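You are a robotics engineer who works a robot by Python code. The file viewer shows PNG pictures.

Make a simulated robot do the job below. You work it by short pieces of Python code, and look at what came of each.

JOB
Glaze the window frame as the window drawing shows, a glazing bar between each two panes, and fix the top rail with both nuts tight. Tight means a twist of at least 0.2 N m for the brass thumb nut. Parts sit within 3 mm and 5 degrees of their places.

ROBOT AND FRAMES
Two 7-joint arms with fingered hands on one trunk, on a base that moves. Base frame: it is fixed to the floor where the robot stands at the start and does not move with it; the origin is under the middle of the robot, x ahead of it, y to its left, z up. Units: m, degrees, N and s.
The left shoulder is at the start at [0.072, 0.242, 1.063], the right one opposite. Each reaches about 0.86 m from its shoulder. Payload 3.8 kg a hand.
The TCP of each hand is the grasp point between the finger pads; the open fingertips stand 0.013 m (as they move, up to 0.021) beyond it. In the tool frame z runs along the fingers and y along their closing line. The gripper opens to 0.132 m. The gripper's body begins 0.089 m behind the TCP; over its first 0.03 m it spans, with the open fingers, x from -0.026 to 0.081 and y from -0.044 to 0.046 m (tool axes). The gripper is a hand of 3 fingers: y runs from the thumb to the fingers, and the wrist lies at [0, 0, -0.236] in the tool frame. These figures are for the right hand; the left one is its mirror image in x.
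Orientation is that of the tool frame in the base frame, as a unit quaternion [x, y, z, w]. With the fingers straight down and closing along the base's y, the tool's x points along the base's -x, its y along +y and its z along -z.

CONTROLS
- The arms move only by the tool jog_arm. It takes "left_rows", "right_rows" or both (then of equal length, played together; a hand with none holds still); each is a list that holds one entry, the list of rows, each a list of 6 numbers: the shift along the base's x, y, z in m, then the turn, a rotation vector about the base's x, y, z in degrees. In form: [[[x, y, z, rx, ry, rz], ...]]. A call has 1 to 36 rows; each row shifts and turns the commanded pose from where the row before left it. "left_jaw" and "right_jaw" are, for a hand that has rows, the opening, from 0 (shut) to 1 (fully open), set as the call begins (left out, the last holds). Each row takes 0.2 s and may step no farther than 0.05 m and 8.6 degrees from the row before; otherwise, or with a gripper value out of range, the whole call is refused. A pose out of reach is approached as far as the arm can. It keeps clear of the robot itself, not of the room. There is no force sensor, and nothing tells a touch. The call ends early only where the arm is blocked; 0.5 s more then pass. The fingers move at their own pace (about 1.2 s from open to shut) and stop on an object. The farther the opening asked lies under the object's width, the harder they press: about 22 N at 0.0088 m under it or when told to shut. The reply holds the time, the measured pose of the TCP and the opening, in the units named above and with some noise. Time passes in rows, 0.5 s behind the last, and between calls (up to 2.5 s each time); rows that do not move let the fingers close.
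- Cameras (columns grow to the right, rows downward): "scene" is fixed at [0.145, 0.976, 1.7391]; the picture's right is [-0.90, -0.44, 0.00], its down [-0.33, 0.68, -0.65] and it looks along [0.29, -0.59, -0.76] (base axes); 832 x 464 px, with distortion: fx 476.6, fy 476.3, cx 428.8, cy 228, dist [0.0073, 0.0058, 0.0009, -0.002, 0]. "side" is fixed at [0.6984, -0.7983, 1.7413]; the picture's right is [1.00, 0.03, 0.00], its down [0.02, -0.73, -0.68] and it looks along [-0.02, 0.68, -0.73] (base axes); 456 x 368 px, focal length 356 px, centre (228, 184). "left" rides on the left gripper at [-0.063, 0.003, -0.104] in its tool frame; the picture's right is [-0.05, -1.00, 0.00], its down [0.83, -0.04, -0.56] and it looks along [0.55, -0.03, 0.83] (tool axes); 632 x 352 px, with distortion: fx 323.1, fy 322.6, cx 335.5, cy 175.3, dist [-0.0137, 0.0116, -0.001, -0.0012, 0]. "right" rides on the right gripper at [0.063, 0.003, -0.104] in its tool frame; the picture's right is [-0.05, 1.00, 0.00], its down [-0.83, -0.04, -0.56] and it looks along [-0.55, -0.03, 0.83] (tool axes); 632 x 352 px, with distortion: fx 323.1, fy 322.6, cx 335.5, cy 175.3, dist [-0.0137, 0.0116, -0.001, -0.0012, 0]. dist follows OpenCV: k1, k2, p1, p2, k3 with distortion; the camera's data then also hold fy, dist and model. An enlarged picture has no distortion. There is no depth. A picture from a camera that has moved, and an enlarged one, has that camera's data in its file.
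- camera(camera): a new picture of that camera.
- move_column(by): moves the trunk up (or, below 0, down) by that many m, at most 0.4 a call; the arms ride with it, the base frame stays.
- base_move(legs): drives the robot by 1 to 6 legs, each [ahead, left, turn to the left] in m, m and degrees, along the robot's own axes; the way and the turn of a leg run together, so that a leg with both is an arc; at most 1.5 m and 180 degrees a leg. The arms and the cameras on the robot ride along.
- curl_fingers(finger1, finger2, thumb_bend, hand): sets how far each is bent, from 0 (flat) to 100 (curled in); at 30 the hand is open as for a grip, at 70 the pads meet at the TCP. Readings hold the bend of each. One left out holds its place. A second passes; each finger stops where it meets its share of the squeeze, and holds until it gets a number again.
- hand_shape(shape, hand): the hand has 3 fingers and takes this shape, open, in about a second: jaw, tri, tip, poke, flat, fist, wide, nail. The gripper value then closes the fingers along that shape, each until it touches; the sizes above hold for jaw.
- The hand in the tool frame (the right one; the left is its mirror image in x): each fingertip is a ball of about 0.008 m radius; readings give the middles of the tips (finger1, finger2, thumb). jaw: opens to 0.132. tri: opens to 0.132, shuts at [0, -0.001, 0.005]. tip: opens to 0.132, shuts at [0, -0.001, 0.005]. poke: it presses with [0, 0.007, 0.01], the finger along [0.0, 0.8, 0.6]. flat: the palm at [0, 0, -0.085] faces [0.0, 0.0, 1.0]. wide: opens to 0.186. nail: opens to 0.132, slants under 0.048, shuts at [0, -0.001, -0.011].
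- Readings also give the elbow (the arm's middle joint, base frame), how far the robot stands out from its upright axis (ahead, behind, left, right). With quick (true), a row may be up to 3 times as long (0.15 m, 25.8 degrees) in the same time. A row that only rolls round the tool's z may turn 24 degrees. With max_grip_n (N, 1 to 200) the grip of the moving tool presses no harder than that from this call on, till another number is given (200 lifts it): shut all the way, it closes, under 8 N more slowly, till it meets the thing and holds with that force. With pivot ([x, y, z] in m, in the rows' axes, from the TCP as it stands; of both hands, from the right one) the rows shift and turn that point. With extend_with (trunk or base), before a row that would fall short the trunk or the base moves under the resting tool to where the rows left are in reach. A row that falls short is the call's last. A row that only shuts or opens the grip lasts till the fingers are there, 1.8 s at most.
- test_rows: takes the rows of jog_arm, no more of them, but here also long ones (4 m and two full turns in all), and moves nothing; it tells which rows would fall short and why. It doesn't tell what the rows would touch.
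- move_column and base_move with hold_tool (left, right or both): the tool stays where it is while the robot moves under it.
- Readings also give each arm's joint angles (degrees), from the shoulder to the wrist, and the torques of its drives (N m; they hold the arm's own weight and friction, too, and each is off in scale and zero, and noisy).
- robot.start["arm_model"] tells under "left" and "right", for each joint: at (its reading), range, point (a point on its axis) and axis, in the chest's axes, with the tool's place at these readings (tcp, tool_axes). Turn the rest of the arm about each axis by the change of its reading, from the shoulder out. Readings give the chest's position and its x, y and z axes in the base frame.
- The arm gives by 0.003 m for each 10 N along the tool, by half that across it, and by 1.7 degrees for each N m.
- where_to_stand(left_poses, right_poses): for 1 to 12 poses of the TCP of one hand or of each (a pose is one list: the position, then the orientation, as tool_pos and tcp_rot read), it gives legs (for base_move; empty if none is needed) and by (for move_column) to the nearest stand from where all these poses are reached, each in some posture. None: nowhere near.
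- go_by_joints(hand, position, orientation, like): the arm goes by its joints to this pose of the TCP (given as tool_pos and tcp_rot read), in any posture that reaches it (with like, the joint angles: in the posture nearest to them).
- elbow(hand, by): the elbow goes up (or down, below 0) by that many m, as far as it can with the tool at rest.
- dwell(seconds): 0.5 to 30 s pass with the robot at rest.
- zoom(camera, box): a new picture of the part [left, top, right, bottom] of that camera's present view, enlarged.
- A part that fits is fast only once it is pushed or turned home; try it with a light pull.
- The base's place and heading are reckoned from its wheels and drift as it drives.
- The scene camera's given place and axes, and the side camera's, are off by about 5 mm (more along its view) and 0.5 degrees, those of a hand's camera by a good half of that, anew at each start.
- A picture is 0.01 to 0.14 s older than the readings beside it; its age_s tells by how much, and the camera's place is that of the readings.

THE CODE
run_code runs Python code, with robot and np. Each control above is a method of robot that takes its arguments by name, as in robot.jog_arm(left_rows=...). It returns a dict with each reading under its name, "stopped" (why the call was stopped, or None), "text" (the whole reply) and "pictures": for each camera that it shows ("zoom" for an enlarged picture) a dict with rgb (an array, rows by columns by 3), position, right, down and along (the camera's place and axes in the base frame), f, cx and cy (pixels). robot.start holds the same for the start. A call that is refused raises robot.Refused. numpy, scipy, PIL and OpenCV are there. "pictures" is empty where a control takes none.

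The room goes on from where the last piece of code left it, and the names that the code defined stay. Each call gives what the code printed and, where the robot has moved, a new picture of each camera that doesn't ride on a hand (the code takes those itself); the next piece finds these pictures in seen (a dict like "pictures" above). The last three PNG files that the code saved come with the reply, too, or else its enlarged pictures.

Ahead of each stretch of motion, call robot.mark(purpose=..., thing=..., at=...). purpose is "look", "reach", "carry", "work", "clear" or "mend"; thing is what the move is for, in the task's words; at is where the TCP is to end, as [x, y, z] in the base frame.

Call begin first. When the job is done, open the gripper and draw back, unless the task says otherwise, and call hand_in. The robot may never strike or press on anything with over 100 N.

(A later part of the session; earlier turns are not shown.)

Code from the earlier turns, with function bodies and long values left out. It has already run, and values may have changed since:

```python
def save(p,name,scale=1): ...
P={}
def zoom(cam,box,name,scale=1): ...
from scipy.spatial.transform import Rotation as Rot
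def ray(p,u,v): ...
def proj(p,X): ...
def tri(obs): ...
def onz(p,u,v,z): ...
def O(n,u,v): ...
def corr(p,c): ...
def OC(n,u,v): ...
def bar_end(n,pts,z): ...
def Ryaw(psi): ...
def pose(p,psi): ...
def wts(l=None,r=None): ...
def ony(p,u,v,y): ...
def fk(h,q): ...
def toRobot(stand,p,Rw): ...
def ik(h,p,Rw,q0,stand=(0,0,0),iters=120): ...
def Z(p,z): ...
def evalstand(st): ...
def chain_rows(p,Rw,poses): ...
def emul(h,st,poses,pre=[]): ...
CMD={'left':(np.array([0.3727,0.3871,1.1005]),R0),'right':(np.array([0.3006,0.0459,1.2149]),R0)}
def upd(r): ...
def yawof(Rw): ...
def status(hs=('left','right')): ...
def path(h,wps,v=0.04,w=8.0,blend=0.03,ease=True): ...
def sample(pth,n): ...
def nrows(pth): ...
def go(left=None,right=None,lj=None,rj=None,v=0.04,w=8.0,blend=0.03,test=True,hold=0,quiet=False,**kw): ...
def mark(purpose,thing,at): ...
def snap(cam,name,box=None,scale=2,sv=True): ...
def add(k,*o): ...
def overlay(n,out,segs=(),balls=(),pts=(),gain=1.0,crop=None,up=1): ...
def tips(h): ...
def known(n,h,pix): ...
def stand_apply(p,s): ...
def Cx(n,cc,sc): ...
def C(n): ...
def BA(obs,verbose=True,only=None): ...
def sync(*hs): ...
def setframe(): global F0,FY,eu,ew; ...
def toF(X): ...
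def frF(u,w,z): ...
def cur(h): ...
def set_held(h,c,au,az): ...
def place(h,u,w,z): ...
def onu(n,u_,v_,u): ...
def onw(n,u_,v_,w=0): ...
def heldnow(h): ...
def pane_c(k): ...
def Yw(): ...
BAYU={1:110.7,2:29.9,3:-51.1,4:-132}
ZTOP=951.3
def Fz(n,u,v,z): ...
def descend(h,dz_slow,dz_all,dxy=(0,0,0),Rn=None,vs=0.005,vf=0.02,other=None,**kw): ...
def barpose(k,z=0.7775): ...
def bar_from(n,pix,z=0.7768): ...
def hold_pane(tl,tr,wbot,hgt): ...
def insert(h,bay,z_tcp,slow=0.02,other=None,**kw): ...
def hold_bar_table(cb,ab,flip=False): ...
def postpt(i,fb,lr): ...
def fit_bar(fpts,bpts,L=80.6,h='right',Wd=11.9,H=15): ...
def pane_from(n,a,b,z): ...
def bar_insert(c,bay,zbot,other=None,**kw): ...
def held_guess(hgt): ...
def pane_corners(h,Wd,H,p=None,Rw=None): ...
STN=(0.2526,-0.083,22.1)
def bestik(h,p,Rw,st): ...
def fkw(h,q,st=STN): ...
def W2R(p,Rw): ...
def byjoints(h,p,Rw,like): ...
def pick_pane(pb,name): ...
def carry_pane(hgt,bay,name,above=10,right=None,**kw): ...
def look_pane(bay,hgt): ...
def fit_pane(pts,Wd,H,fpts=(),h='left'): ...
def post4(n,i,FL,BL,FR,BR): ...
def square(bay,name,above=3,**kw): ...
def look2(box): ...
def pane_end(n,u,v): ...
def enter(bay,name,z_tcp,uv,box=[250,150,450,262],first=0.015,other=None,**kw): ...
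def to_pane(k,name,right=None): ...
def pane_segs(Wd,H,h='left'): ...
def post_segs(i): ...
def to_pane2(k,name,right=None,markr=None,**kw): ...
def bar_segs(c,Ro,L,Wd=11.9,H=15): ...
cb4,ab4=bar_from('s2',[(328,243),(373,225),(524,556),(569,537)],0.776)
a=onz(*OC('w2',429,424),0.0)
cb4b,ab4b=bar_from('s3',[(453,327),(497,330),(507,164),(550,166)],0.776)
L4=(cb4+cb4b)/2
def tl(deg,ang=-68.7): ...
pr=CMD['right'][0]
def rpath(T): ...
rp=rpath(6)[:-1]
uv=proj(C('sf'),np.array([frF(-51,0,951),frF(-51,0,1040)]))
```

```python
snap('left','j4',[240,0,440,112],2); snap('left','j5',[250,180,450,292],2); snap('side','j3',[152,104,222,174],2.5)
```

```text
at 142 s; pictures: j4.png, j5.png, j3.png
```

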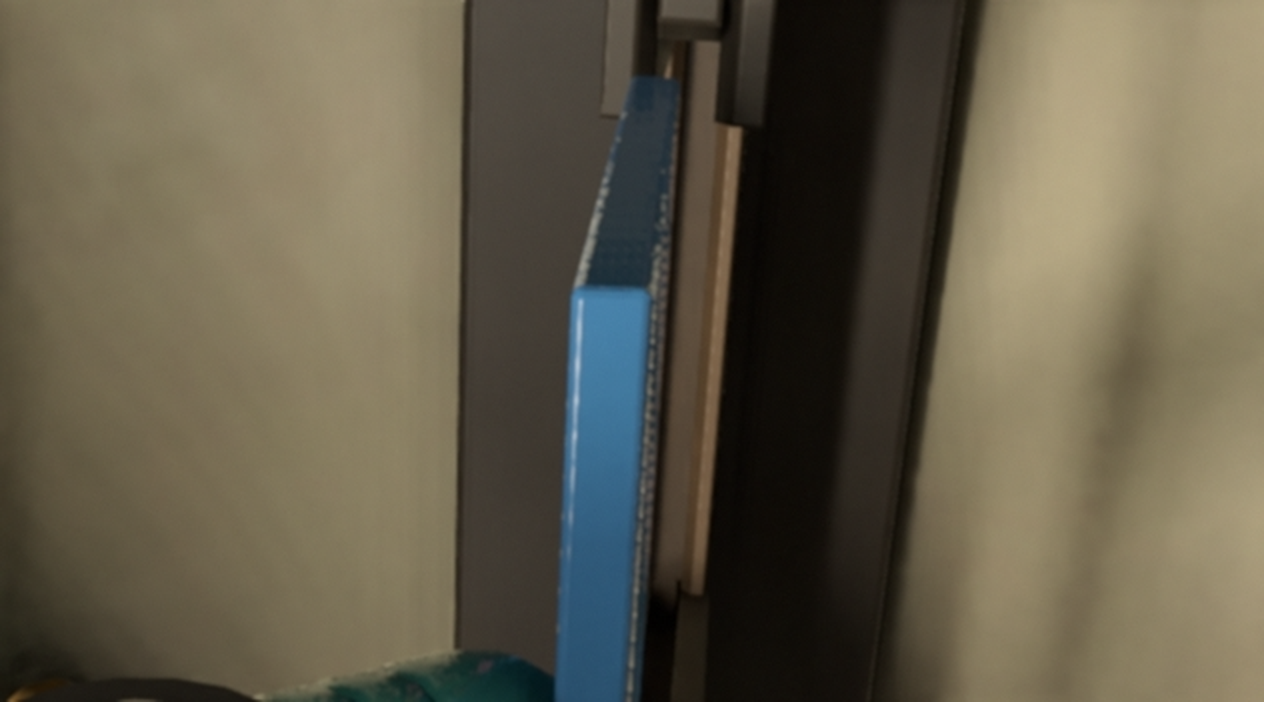

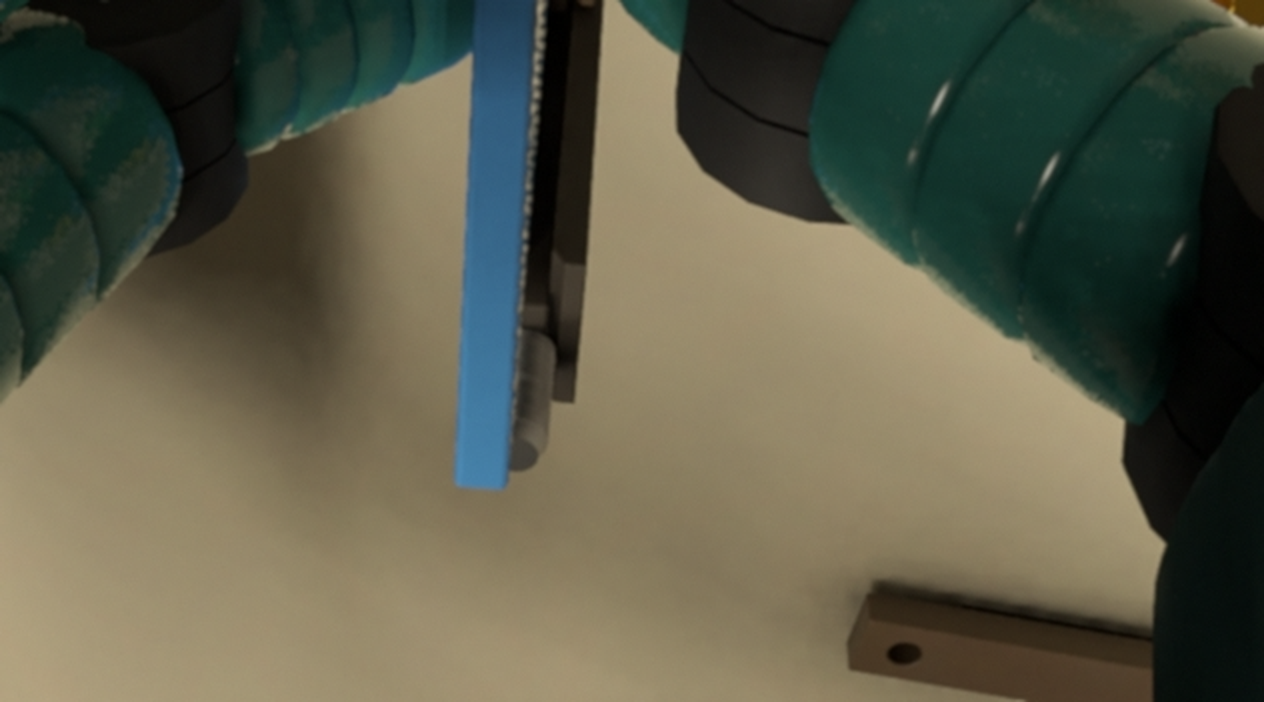

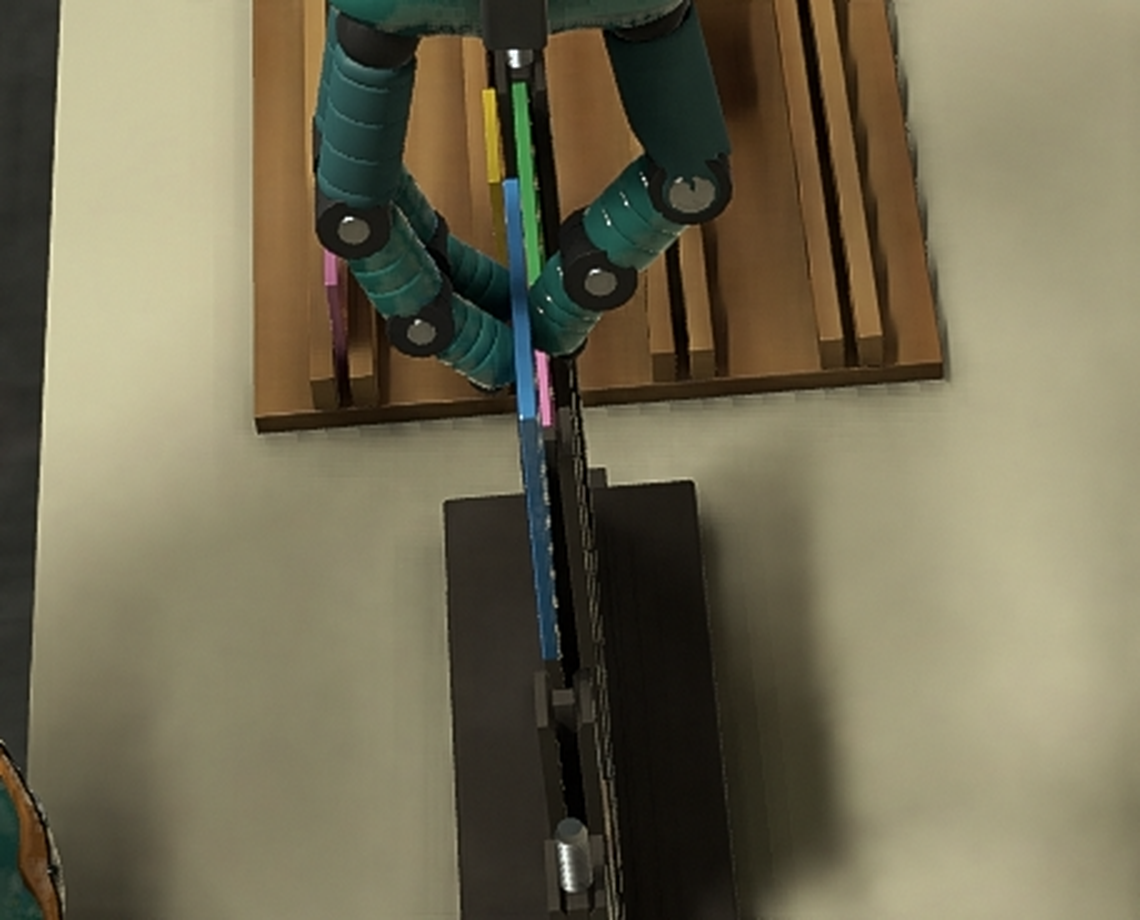

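```python
c=fit_pane([('j4',657,78,(1,0)),('j4',611,288,(1,1)),('j5',481,488,(-1,1)),('j3',511,180,(1,1)),('j3',528,418,(-1,1)),('j3',550,659,(-1,0))],92,76,post4('j4',3,None,None,(602,115),(763,127))+post4('j5',5,None,(584,264),None,(574,403)))
cb,ab=bar_from('k1',[(549,80),(626,73),(581,495),(637,490)],0.7765)
cb,ab=bar_from('k1',[(549,80),(626,73),(581,495),(637,490)],0.7755)
```

```text
cam shift [ 0.5 -0.2 -0.3] rms 0.44 bottom centre [-51.64  -2.08 961.42] +-u 0.18 rot(w,u,z) [0.24 0.74 0.15] in tool [ 3.5 -3.3 70.6]
bar [ 1.048  -0.3492  0.7765] ang -69.2 len 80.3 wid 11.8
bar [ 1.0483 -0.3497  0.7755] ang -69.2 len 80.9 wid 11.9
at 142 s; pictures: none, as the robot has not moved
```

```python
sync('right'); Rg=tl(6)*Ryaw(-69.2); g=np.array([1.0476,-0.3496,0.778])
square(3,'blue pane',right=[(g,Rg)])
mark('reach','glazing bar',g); go(right=[],rj=0,max_grip_n=14)
snap('right','k1',[170,0,520,280],2)
snap('left','j4',[240,0,440,112],2); snap('left','j5',[250,180,450,292],2,sv=False); snap('side','j3',[152,104,222,174],2.5)
```

```text
left pos [0.537  0.1027 1.0235] err mm [-0.5 -0.6 -1.5] yaw 98.4 roterr [-0.23 -0.15 -0.33] open 0.0001 q [134.  58. -67. 122. -58.  95.  84.] elb [0.44 0.39 1.22]
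right pos [ 1.0487 -0.3503  0.7766] err mm [ 1.1 -0.7 -1.4] yaw -69.3 roterr [-0.23 -0.07 -0.13] open 0.0285 q [ 97.  66. -84.  31. 108. -73. -14.] elb [ 0.73 -0.36  1.06]
t 143.3 stopped None chest [0.2851, -0.0631, 1.0778]
right pos [ 1.0476 -0.3502  0.7768] err mm [-0.  -0.6 -1.2] yaw -69.3 roterr [-0.3  -0.16 -0.14] open 0.0076 q [ 97.  66. -84.  31. 108. -73. -14.] elb [ 0.73 -0.36  1.06]
t 144.6 stopped None chest [0.2854, -0.0632, 1.0778]
at 145 s; pictures: scene, side, k1.png, j4.png, j3.png
```

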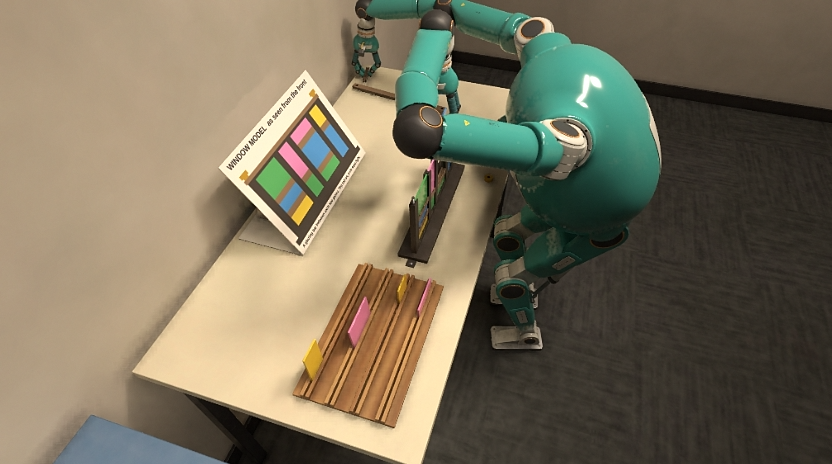

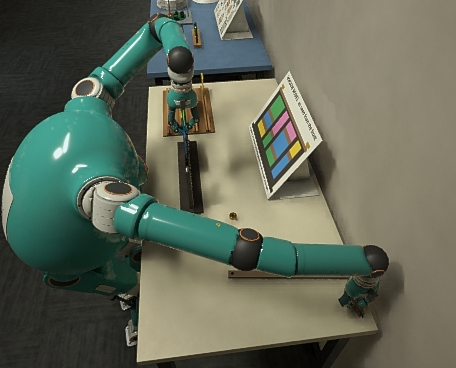

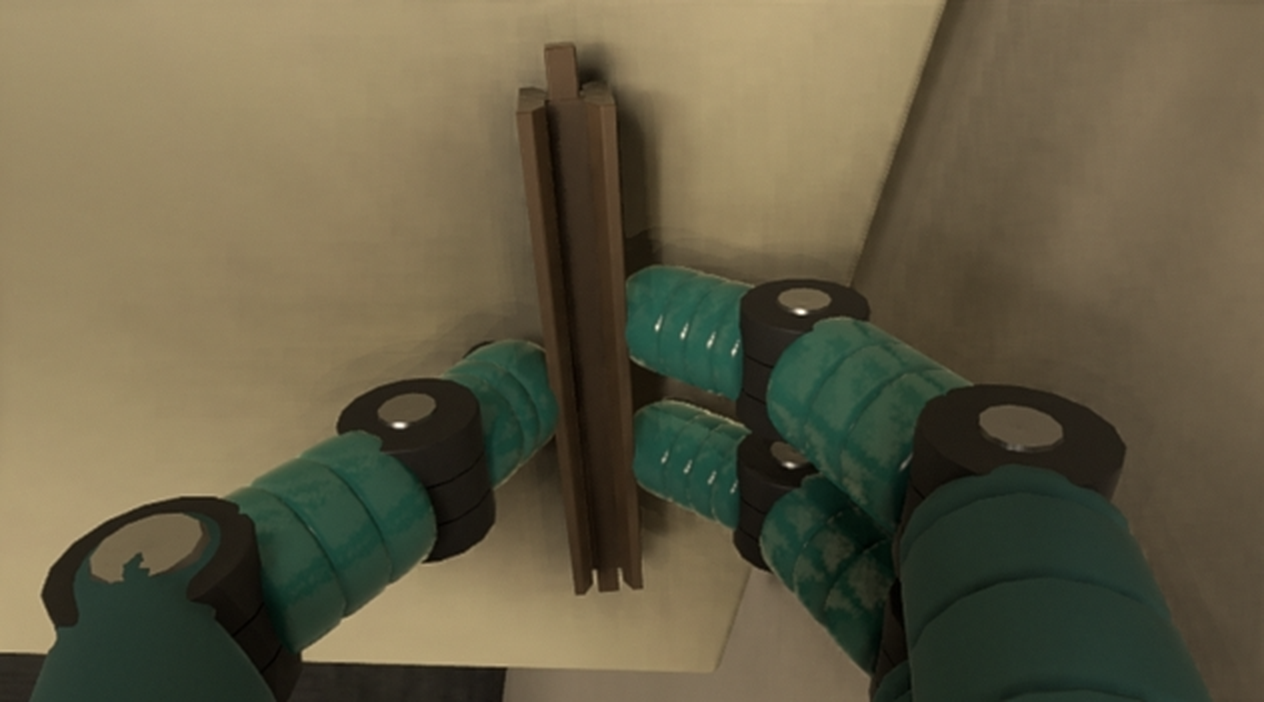

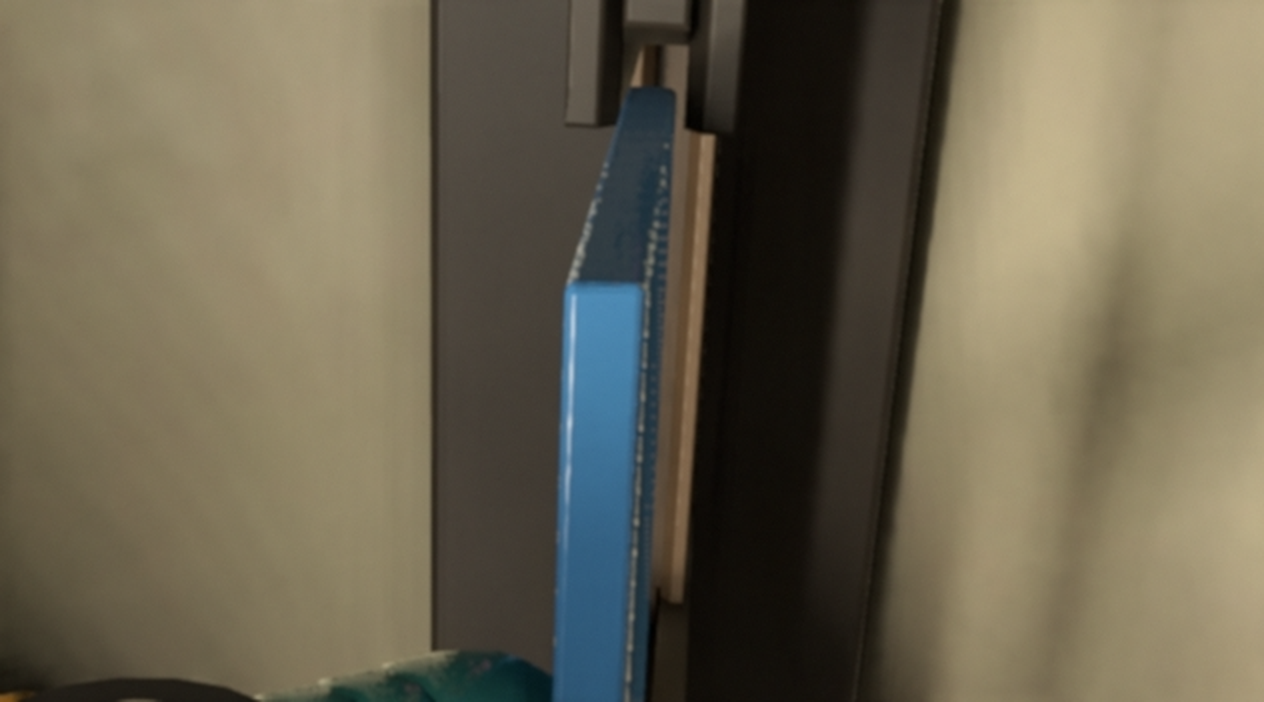

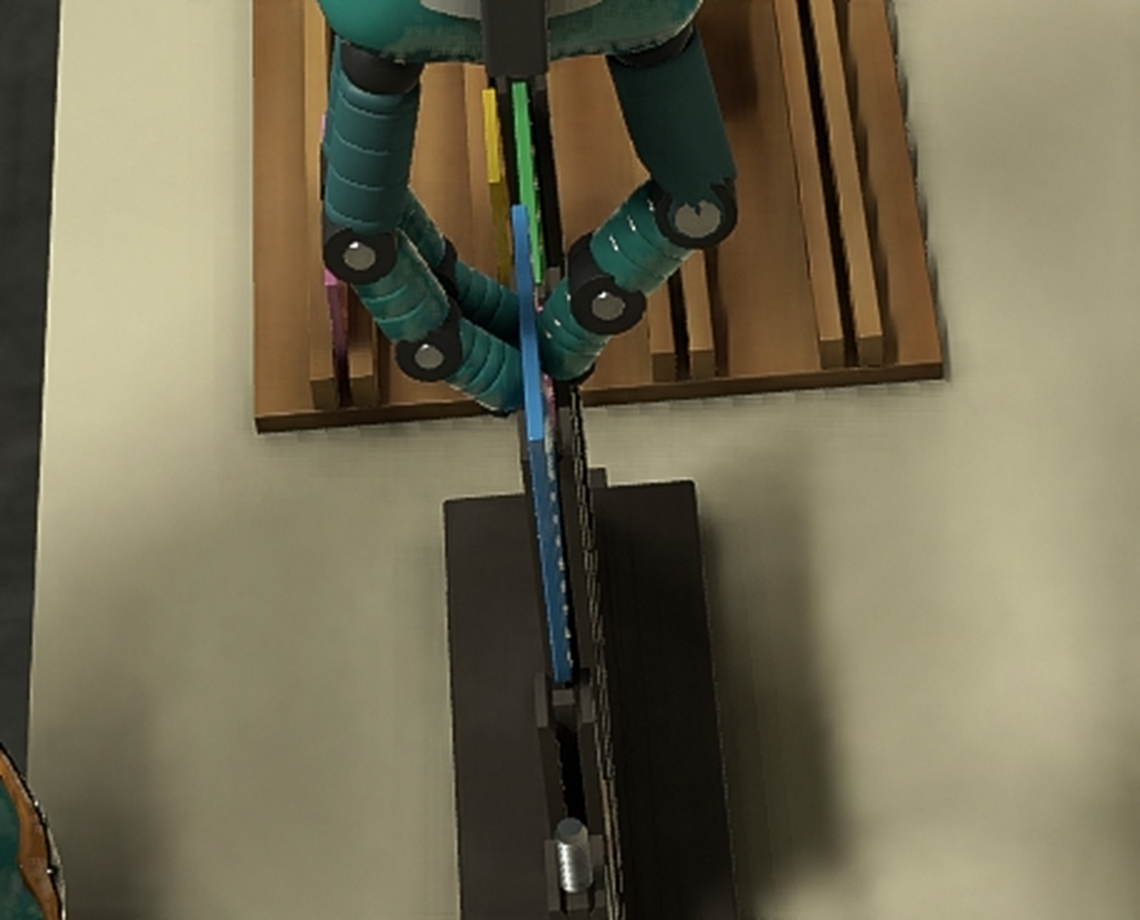

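```python
save(P['j5'],'j5.png',2); snap('left','j4',[240,0,440,112],2)
```

```text
at 145 s; pictures: j5.png, j4.png
```

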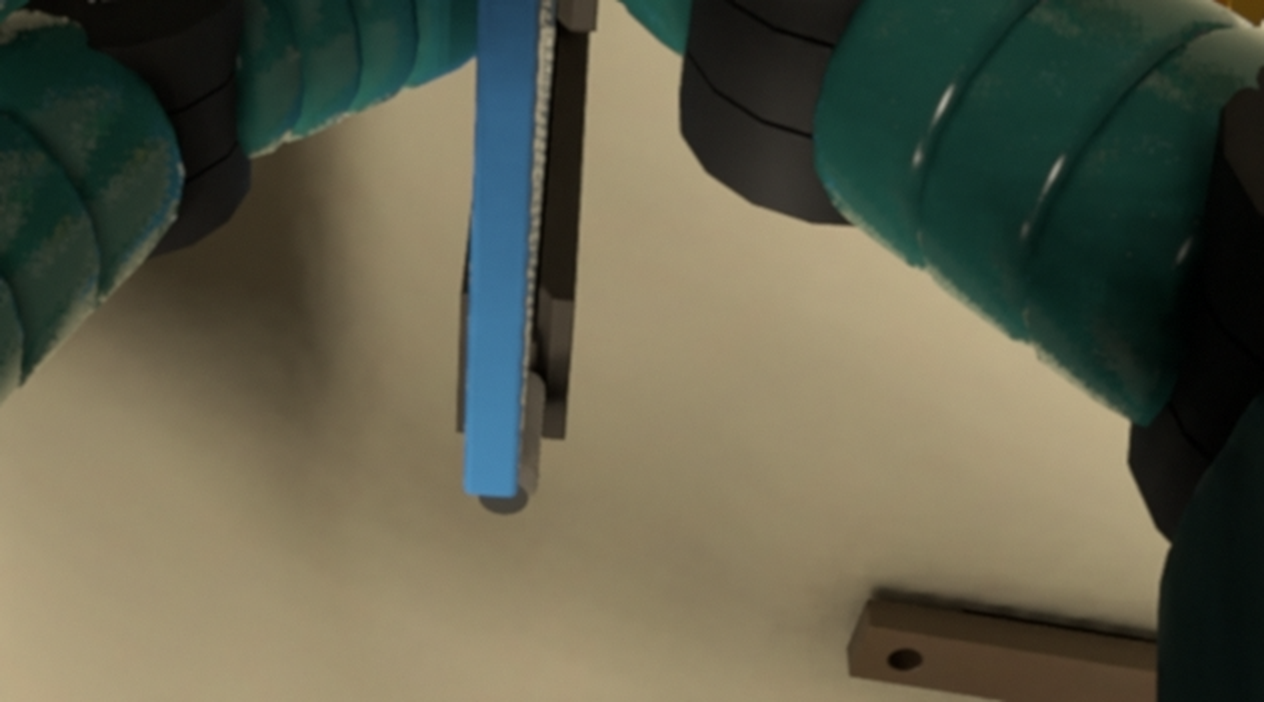

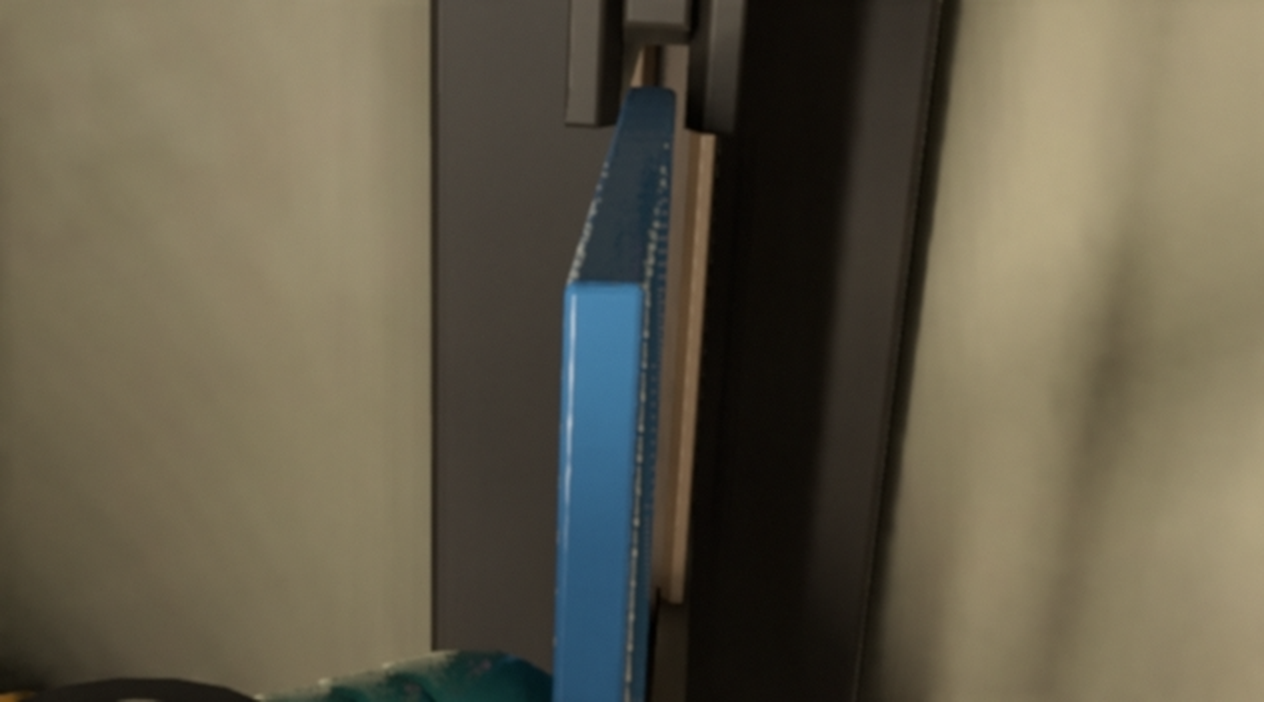

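```python
c=fit_pane([('j4',653,88,(1,0)),('j4',604,283,(1,1)),('j5',490,495,(-1,1)),('j3',519,206,(1,1)),('j3',535,438,(-1,1)),('j3',564,682,(-1,0))],92,76,post4('j4',3,None,None,(565,124),(732,134))+post4('j5',5,(462,291),(574,300),(456,432),(565,439)))
```

```text
cam shift [ 1.3 -0.3 -0.6] rms 0.49 bottom centre [-52.73   0.39 953.91] +-u 0.18 rot(w,u,z) [-0.84 -0.22  0.25] in tool [ 4.3 -3.9 69.4]
at 145 s; pictures: none, as the robot has not moved
```

```python
square(3,'blue pane',above=2.3)
snap('left','j4',[240,0,440,112],2); snap('left','j5',[250,180,450,292],2); snap('side','j3',[152,104,222,174],2.5)
```

```text
left pos [0.5363 0.1044 1.0237] err mm [-0.8  1.1  0.5] yaw 98.3 roterr [-0.26  0.09  0.15] open 0.0009 q [134.  58. -68. 122. -58.  95.  84.] elb [0.45 0.39 1.22]
t 145.2 stopped None chest [0.2852, -0.0631, 1.0778]
at 145 s; pictures: scene, side, j4.png, j5.png, j3.png
```

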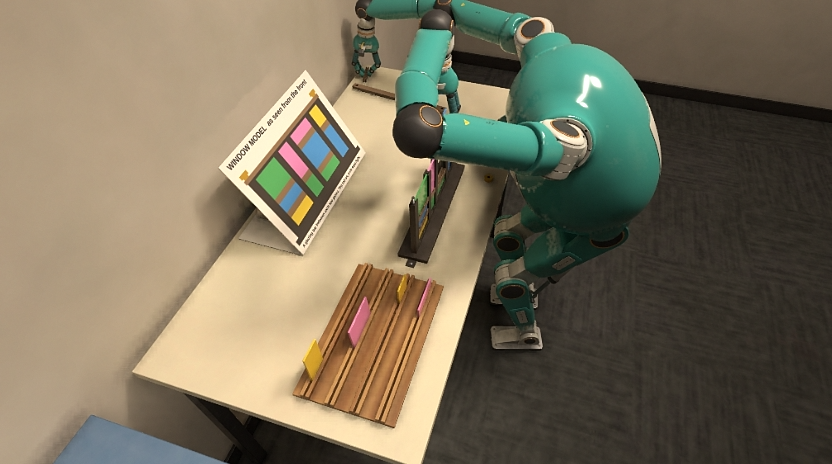

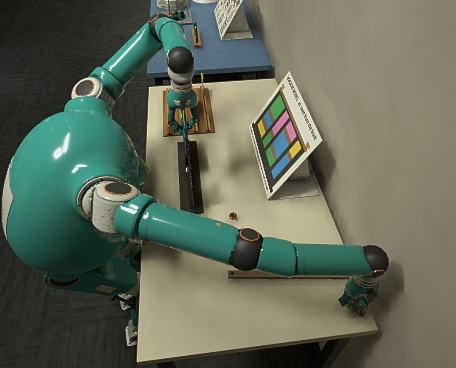

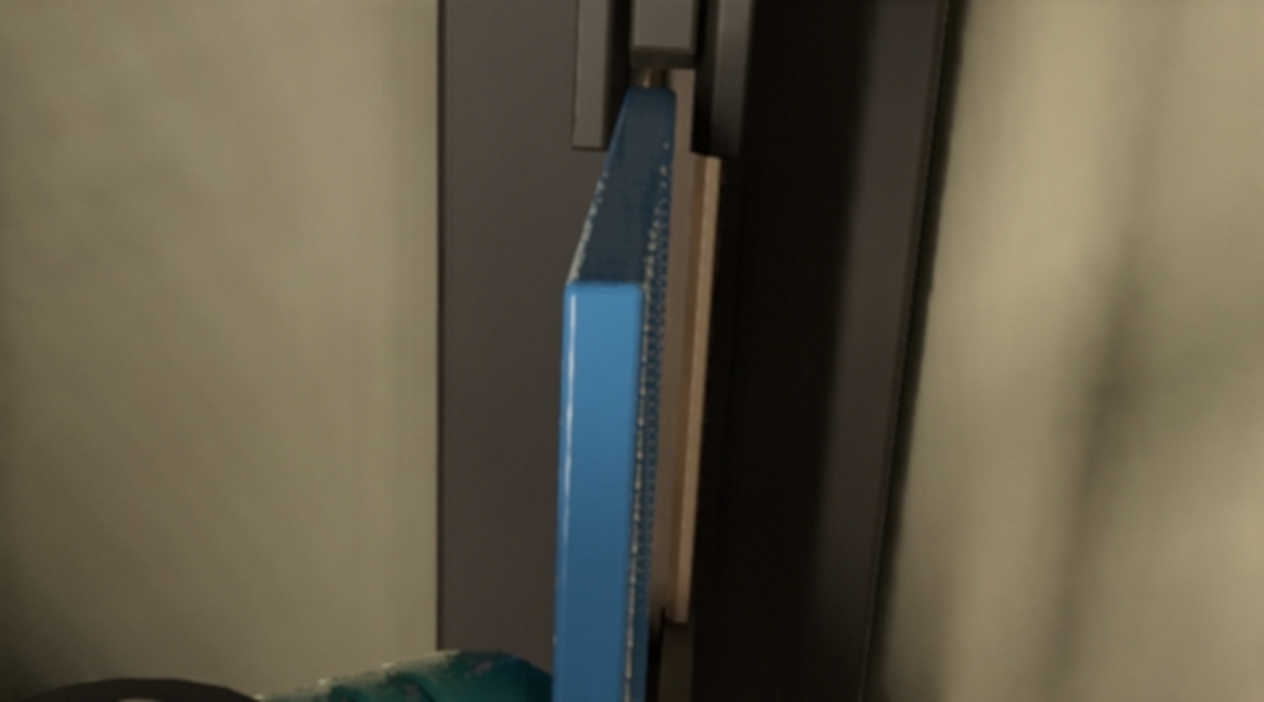

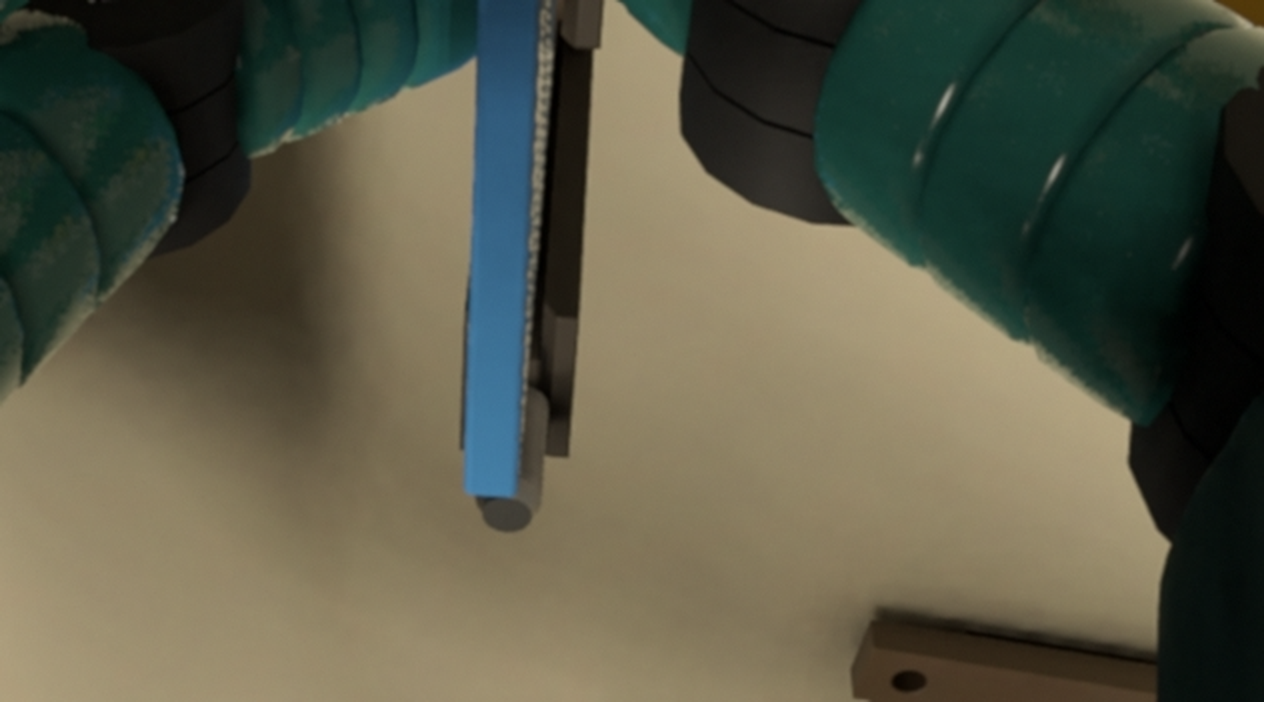

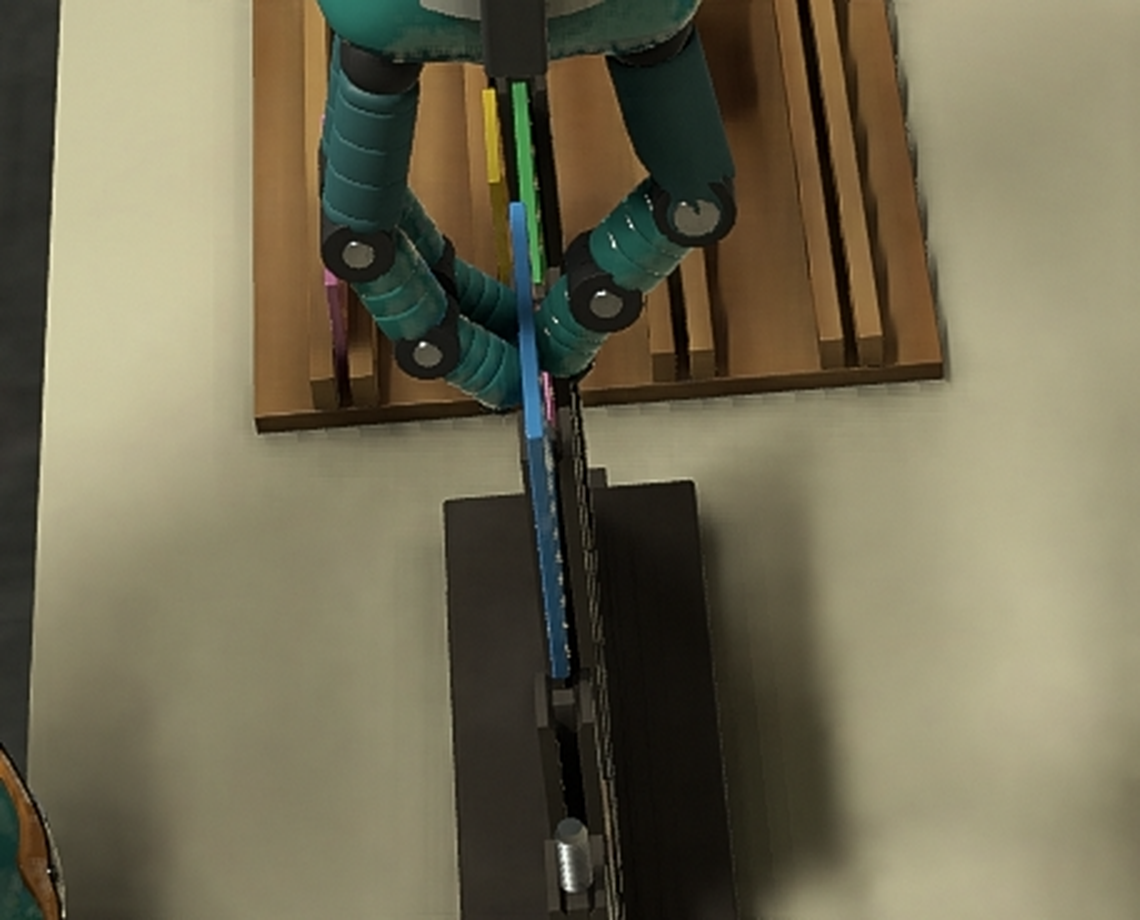

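```python
c=fit_pane([('j4',653,88,(1,0)),('j4',604,283,(1,1)),('j5',490,495,(-1,1)),('j3',517,203,(1,1)),('j3',534,437,(-1,1)),('j3',561,677,(-1,0))],92,76,post4('j4',3,None,None,(572,148),(738,157))+post4('j5',5,None,(578,318),(461,449),(569,457)))
f=toF(c)
if abs(f[0]-BAYU[3])<1.3 and abs(f[1])<1.5:
    ok=enter(3,'blue pane',0.9020,(490,495),box=[250,180,450,292])
    snap('left','j6',[220,0,450,290],2); snap('side','j3',[152,114,222,184],2)
```

```text
cam shift [-0.5  0.3 -0.4] rms 0.33 bottom centre [-50.97  -0.23 954.05] +-u 0.18 rot(w,u,z) [-0.2   0.06  0.26] in tool [ 5.  -4.4 69.5]
corr [-0.3733  0.1813  0.0151]
left pos [0.5368 0.1032 1.009 ] err mm [ 0.3 -0.9  0.3] yaw 98.3 roterr [-0.05  0.04  0.26] open 0.001 q [132.  57. -68. 124. -59.  94.  85.] elb [0.45 0.39 1.22]
t 146.5 stopped None chest [0.2853, -0.0631, 1.0778]
[12.2, 3.33, 5.19, -1.66, -0.04, -0.14, -0.21]
pane end 498 496
left pos [0.5357 0.1044 0.9008] err mm [-0.8  0.3 -1.2] yaw 98.3 roterr [-0.05  0.04  0.26] open 0.0012 q [123.  55. -77. 131. -74.  85.  88.] elb [0.47 0.39 1.16]
t 148.2 stopped None chest [0.2856, -0.0616, 1.0746]
at 148 s; pictures: scene, side, j5.png, j6.png, j3.png
```

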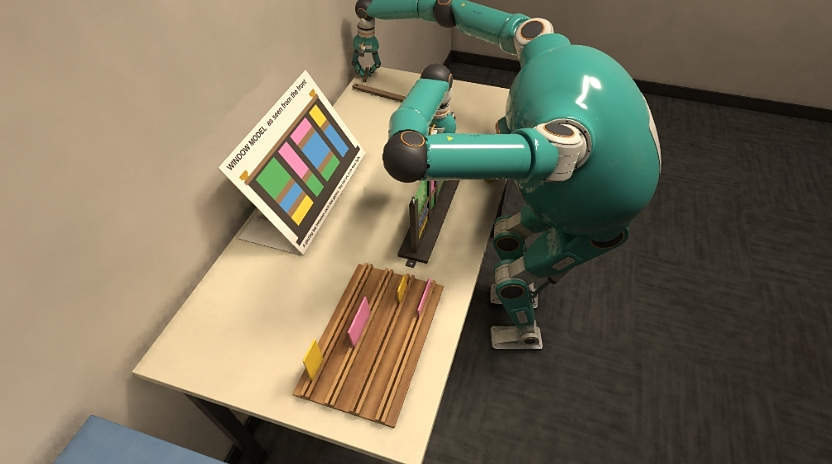

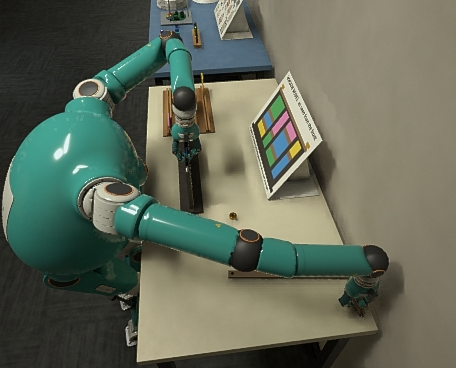

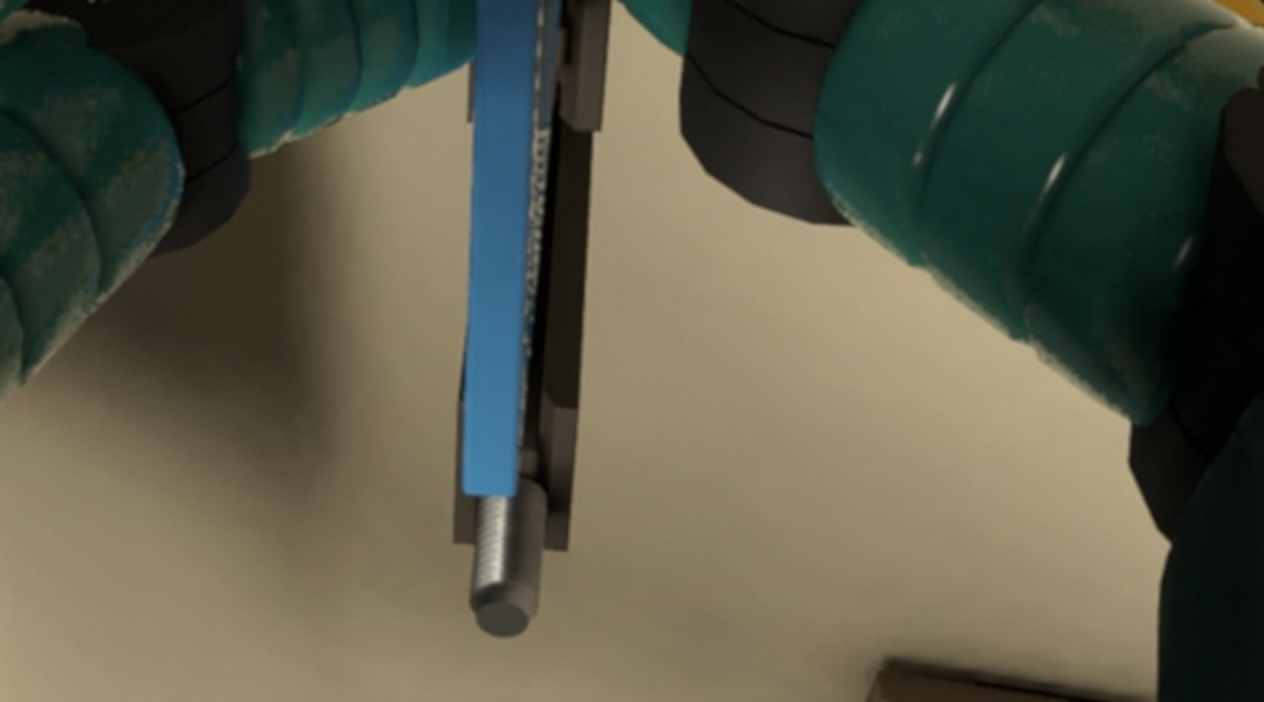

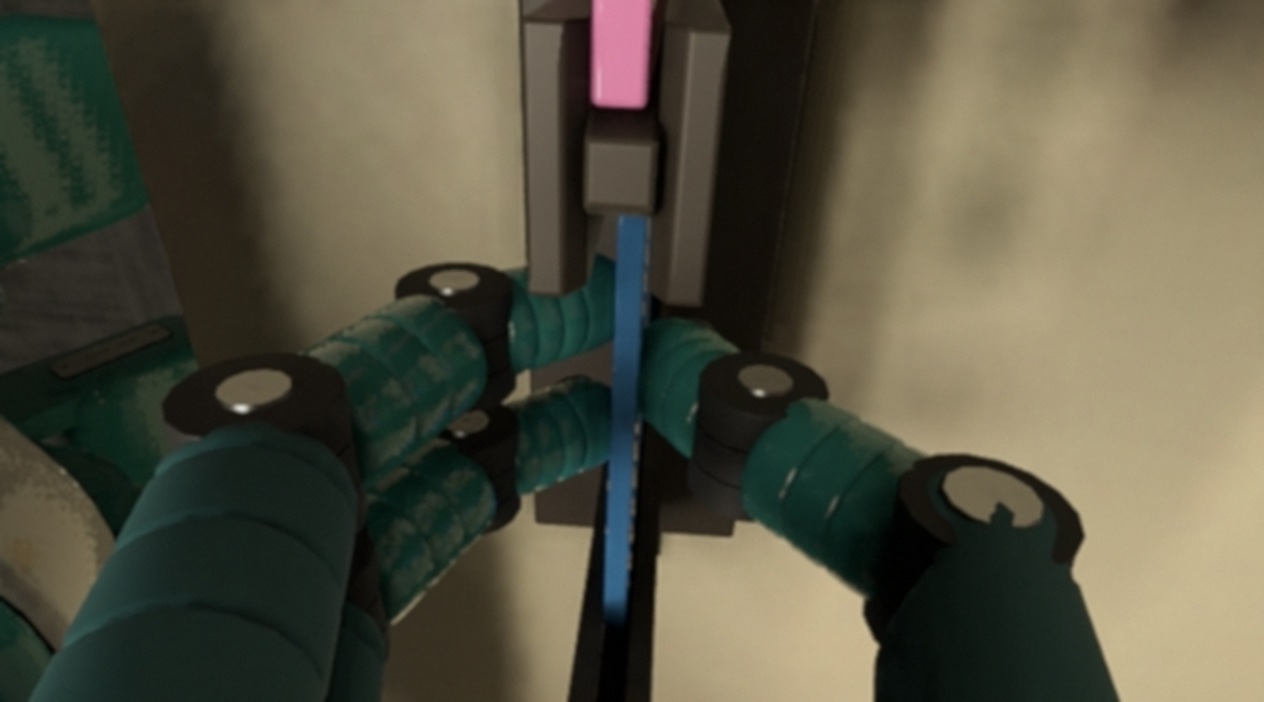

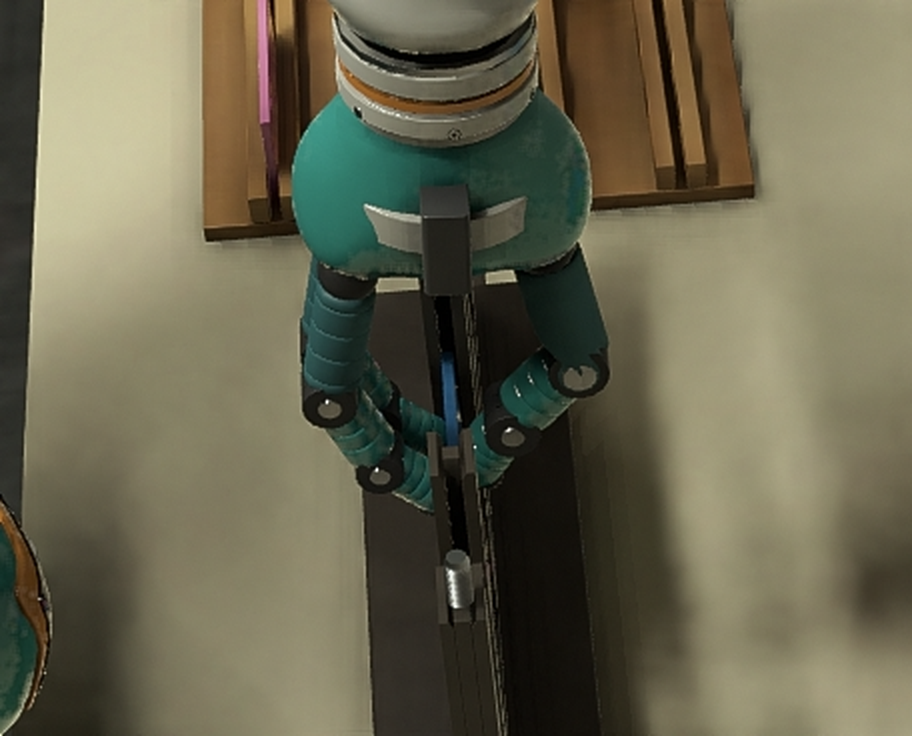

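```python
sync('left'); mark('clear','blue pane',CMD['left'][0]); go(left=[],lj=0.16)
snap('left','j6',[220,0,450,290],2)
snap('right','k1',[170,0,520,280],2); status(('right',))
```

```text
left pos [0.5355 0.1045 0.901 ] err mm [-0.2  0.1  0.2] yaw 98.3 roterr [-0.13  0.11  0.26] open 0.0202 q [123.  55. -77. 131. -74.  85.  88.] elb [0.47 0.39 1.16]
t 149.3 stopped None chest [0.2855, -0.0616, 1.0745]
right pos [ 1.0476 -0.35    0.7769] err mm [-0.  -0.4 -1.1] yaw -69.3 roterr [-0.3  -0.16 -0.14] open 0.0074 q [ 97.  67. -84.  32. 107. -73. -14.] elb [ 0.73 -0.36  1.06]
t 149.3 stopped None chest [0.2855, -0.0616, 1.0745]
at 149 s; pictures: scene, side, j6.png, k1.png
```

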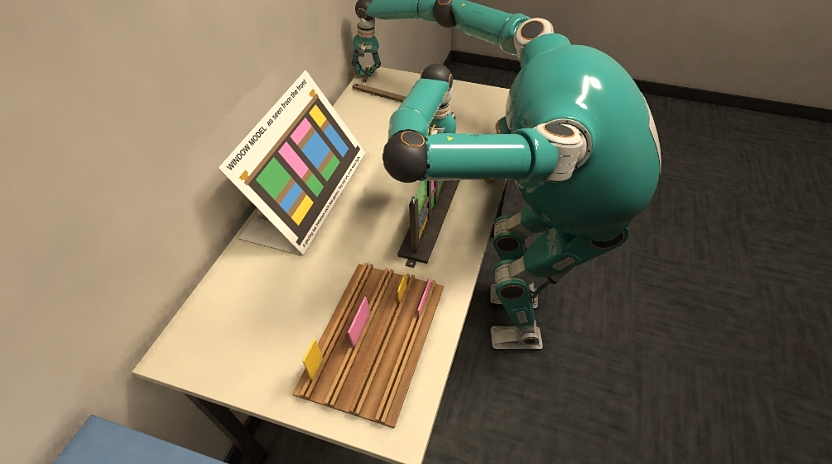

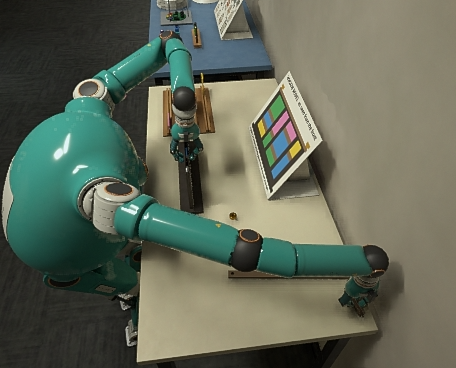

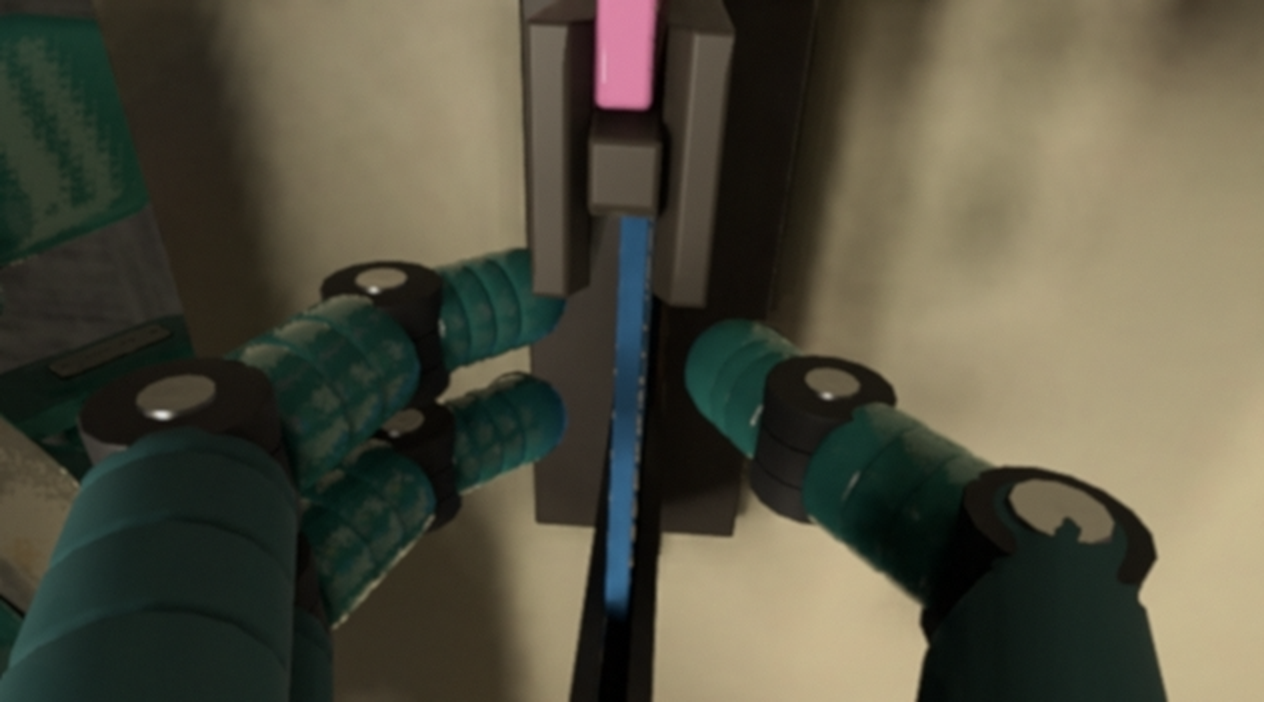

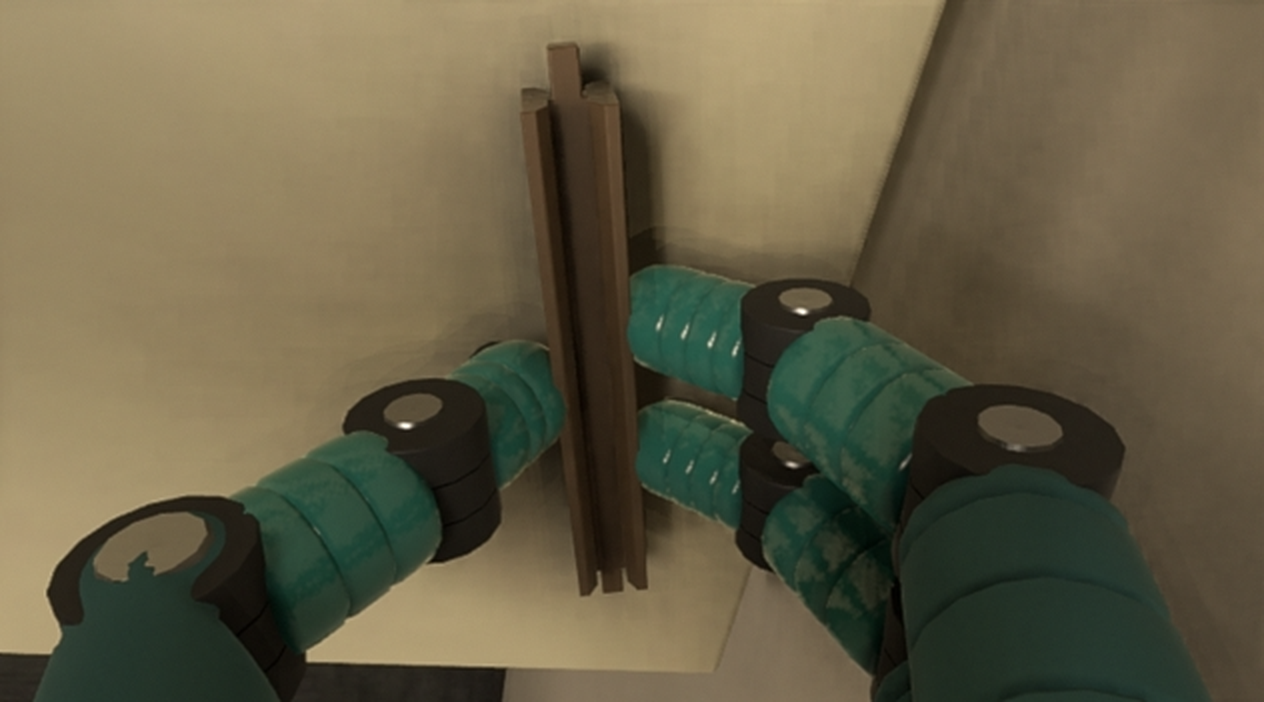

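```python
cb,ab=bar_from('k1',[(521,113),(620,105),(580,596),(648,589)],0.776); hold_bar_table(cb,ab,flip=True)
t=place('right',BAYU[3],0,ZTOP+8); print(t[0],yawof(t[1]))
sync('right'); pr,Rr=CMD['right']; zt=Rr.apply([0,0,1.])
rp=[(pr-zt*0.05,Rr),(np.array([0.93,-0.26,0.91]),Rr),(frF(-190,130,1005),t[1]),(frF(-70,25,1008),t[1]),(Z(t[0],t[0][2]+0.008),t[1]),t]
to_pane2('pink1','pink pane',right=rp,markr=('carry','glazing bar',t[0]))
save(P['k6'],'k6.png',2)
snap('right','b1',[240,0,420,100],2); snap('right','b2',[250,190,430,290],2)
```

```text
bar [ 1.0487 -0.3491  0.776 ] ang -68.1 len 80.8 wid 12.0
held: at [-571.9  437.3  761. ] rot(w,u,z) [ 0.    0.   13.24] in tool mm [ 0.5 -0.3 16. ]
[0.5366 0.0992 0.9752] -82.54059743089647
left pos [0.4165 0.4428 0.8382] err mm [1.2 1.1 0.2] yaw 98.6 roterr [ 0.07  0.09 -0.03] open 0.0207 q [101. 120. -88. 129. -82.  70.  18.] elb [0.13 0.47 1.17]
right pos [0.5383 0.1005 0.9751] err mm [ 1.7  1.3 -0.1] yaw -82.4 roterr [-0.09 -0.44  0.14] open 0.0074 q [144.  35. -81. 113. 112. -84. 122.] elb [ 0.67 -0.15  1.25]
t 153.9 stopped None chest [0.2855, -0.0617, 1.0748]
at 154 s; pictures: scene, side, k6.png, b1.png, b2.png
```

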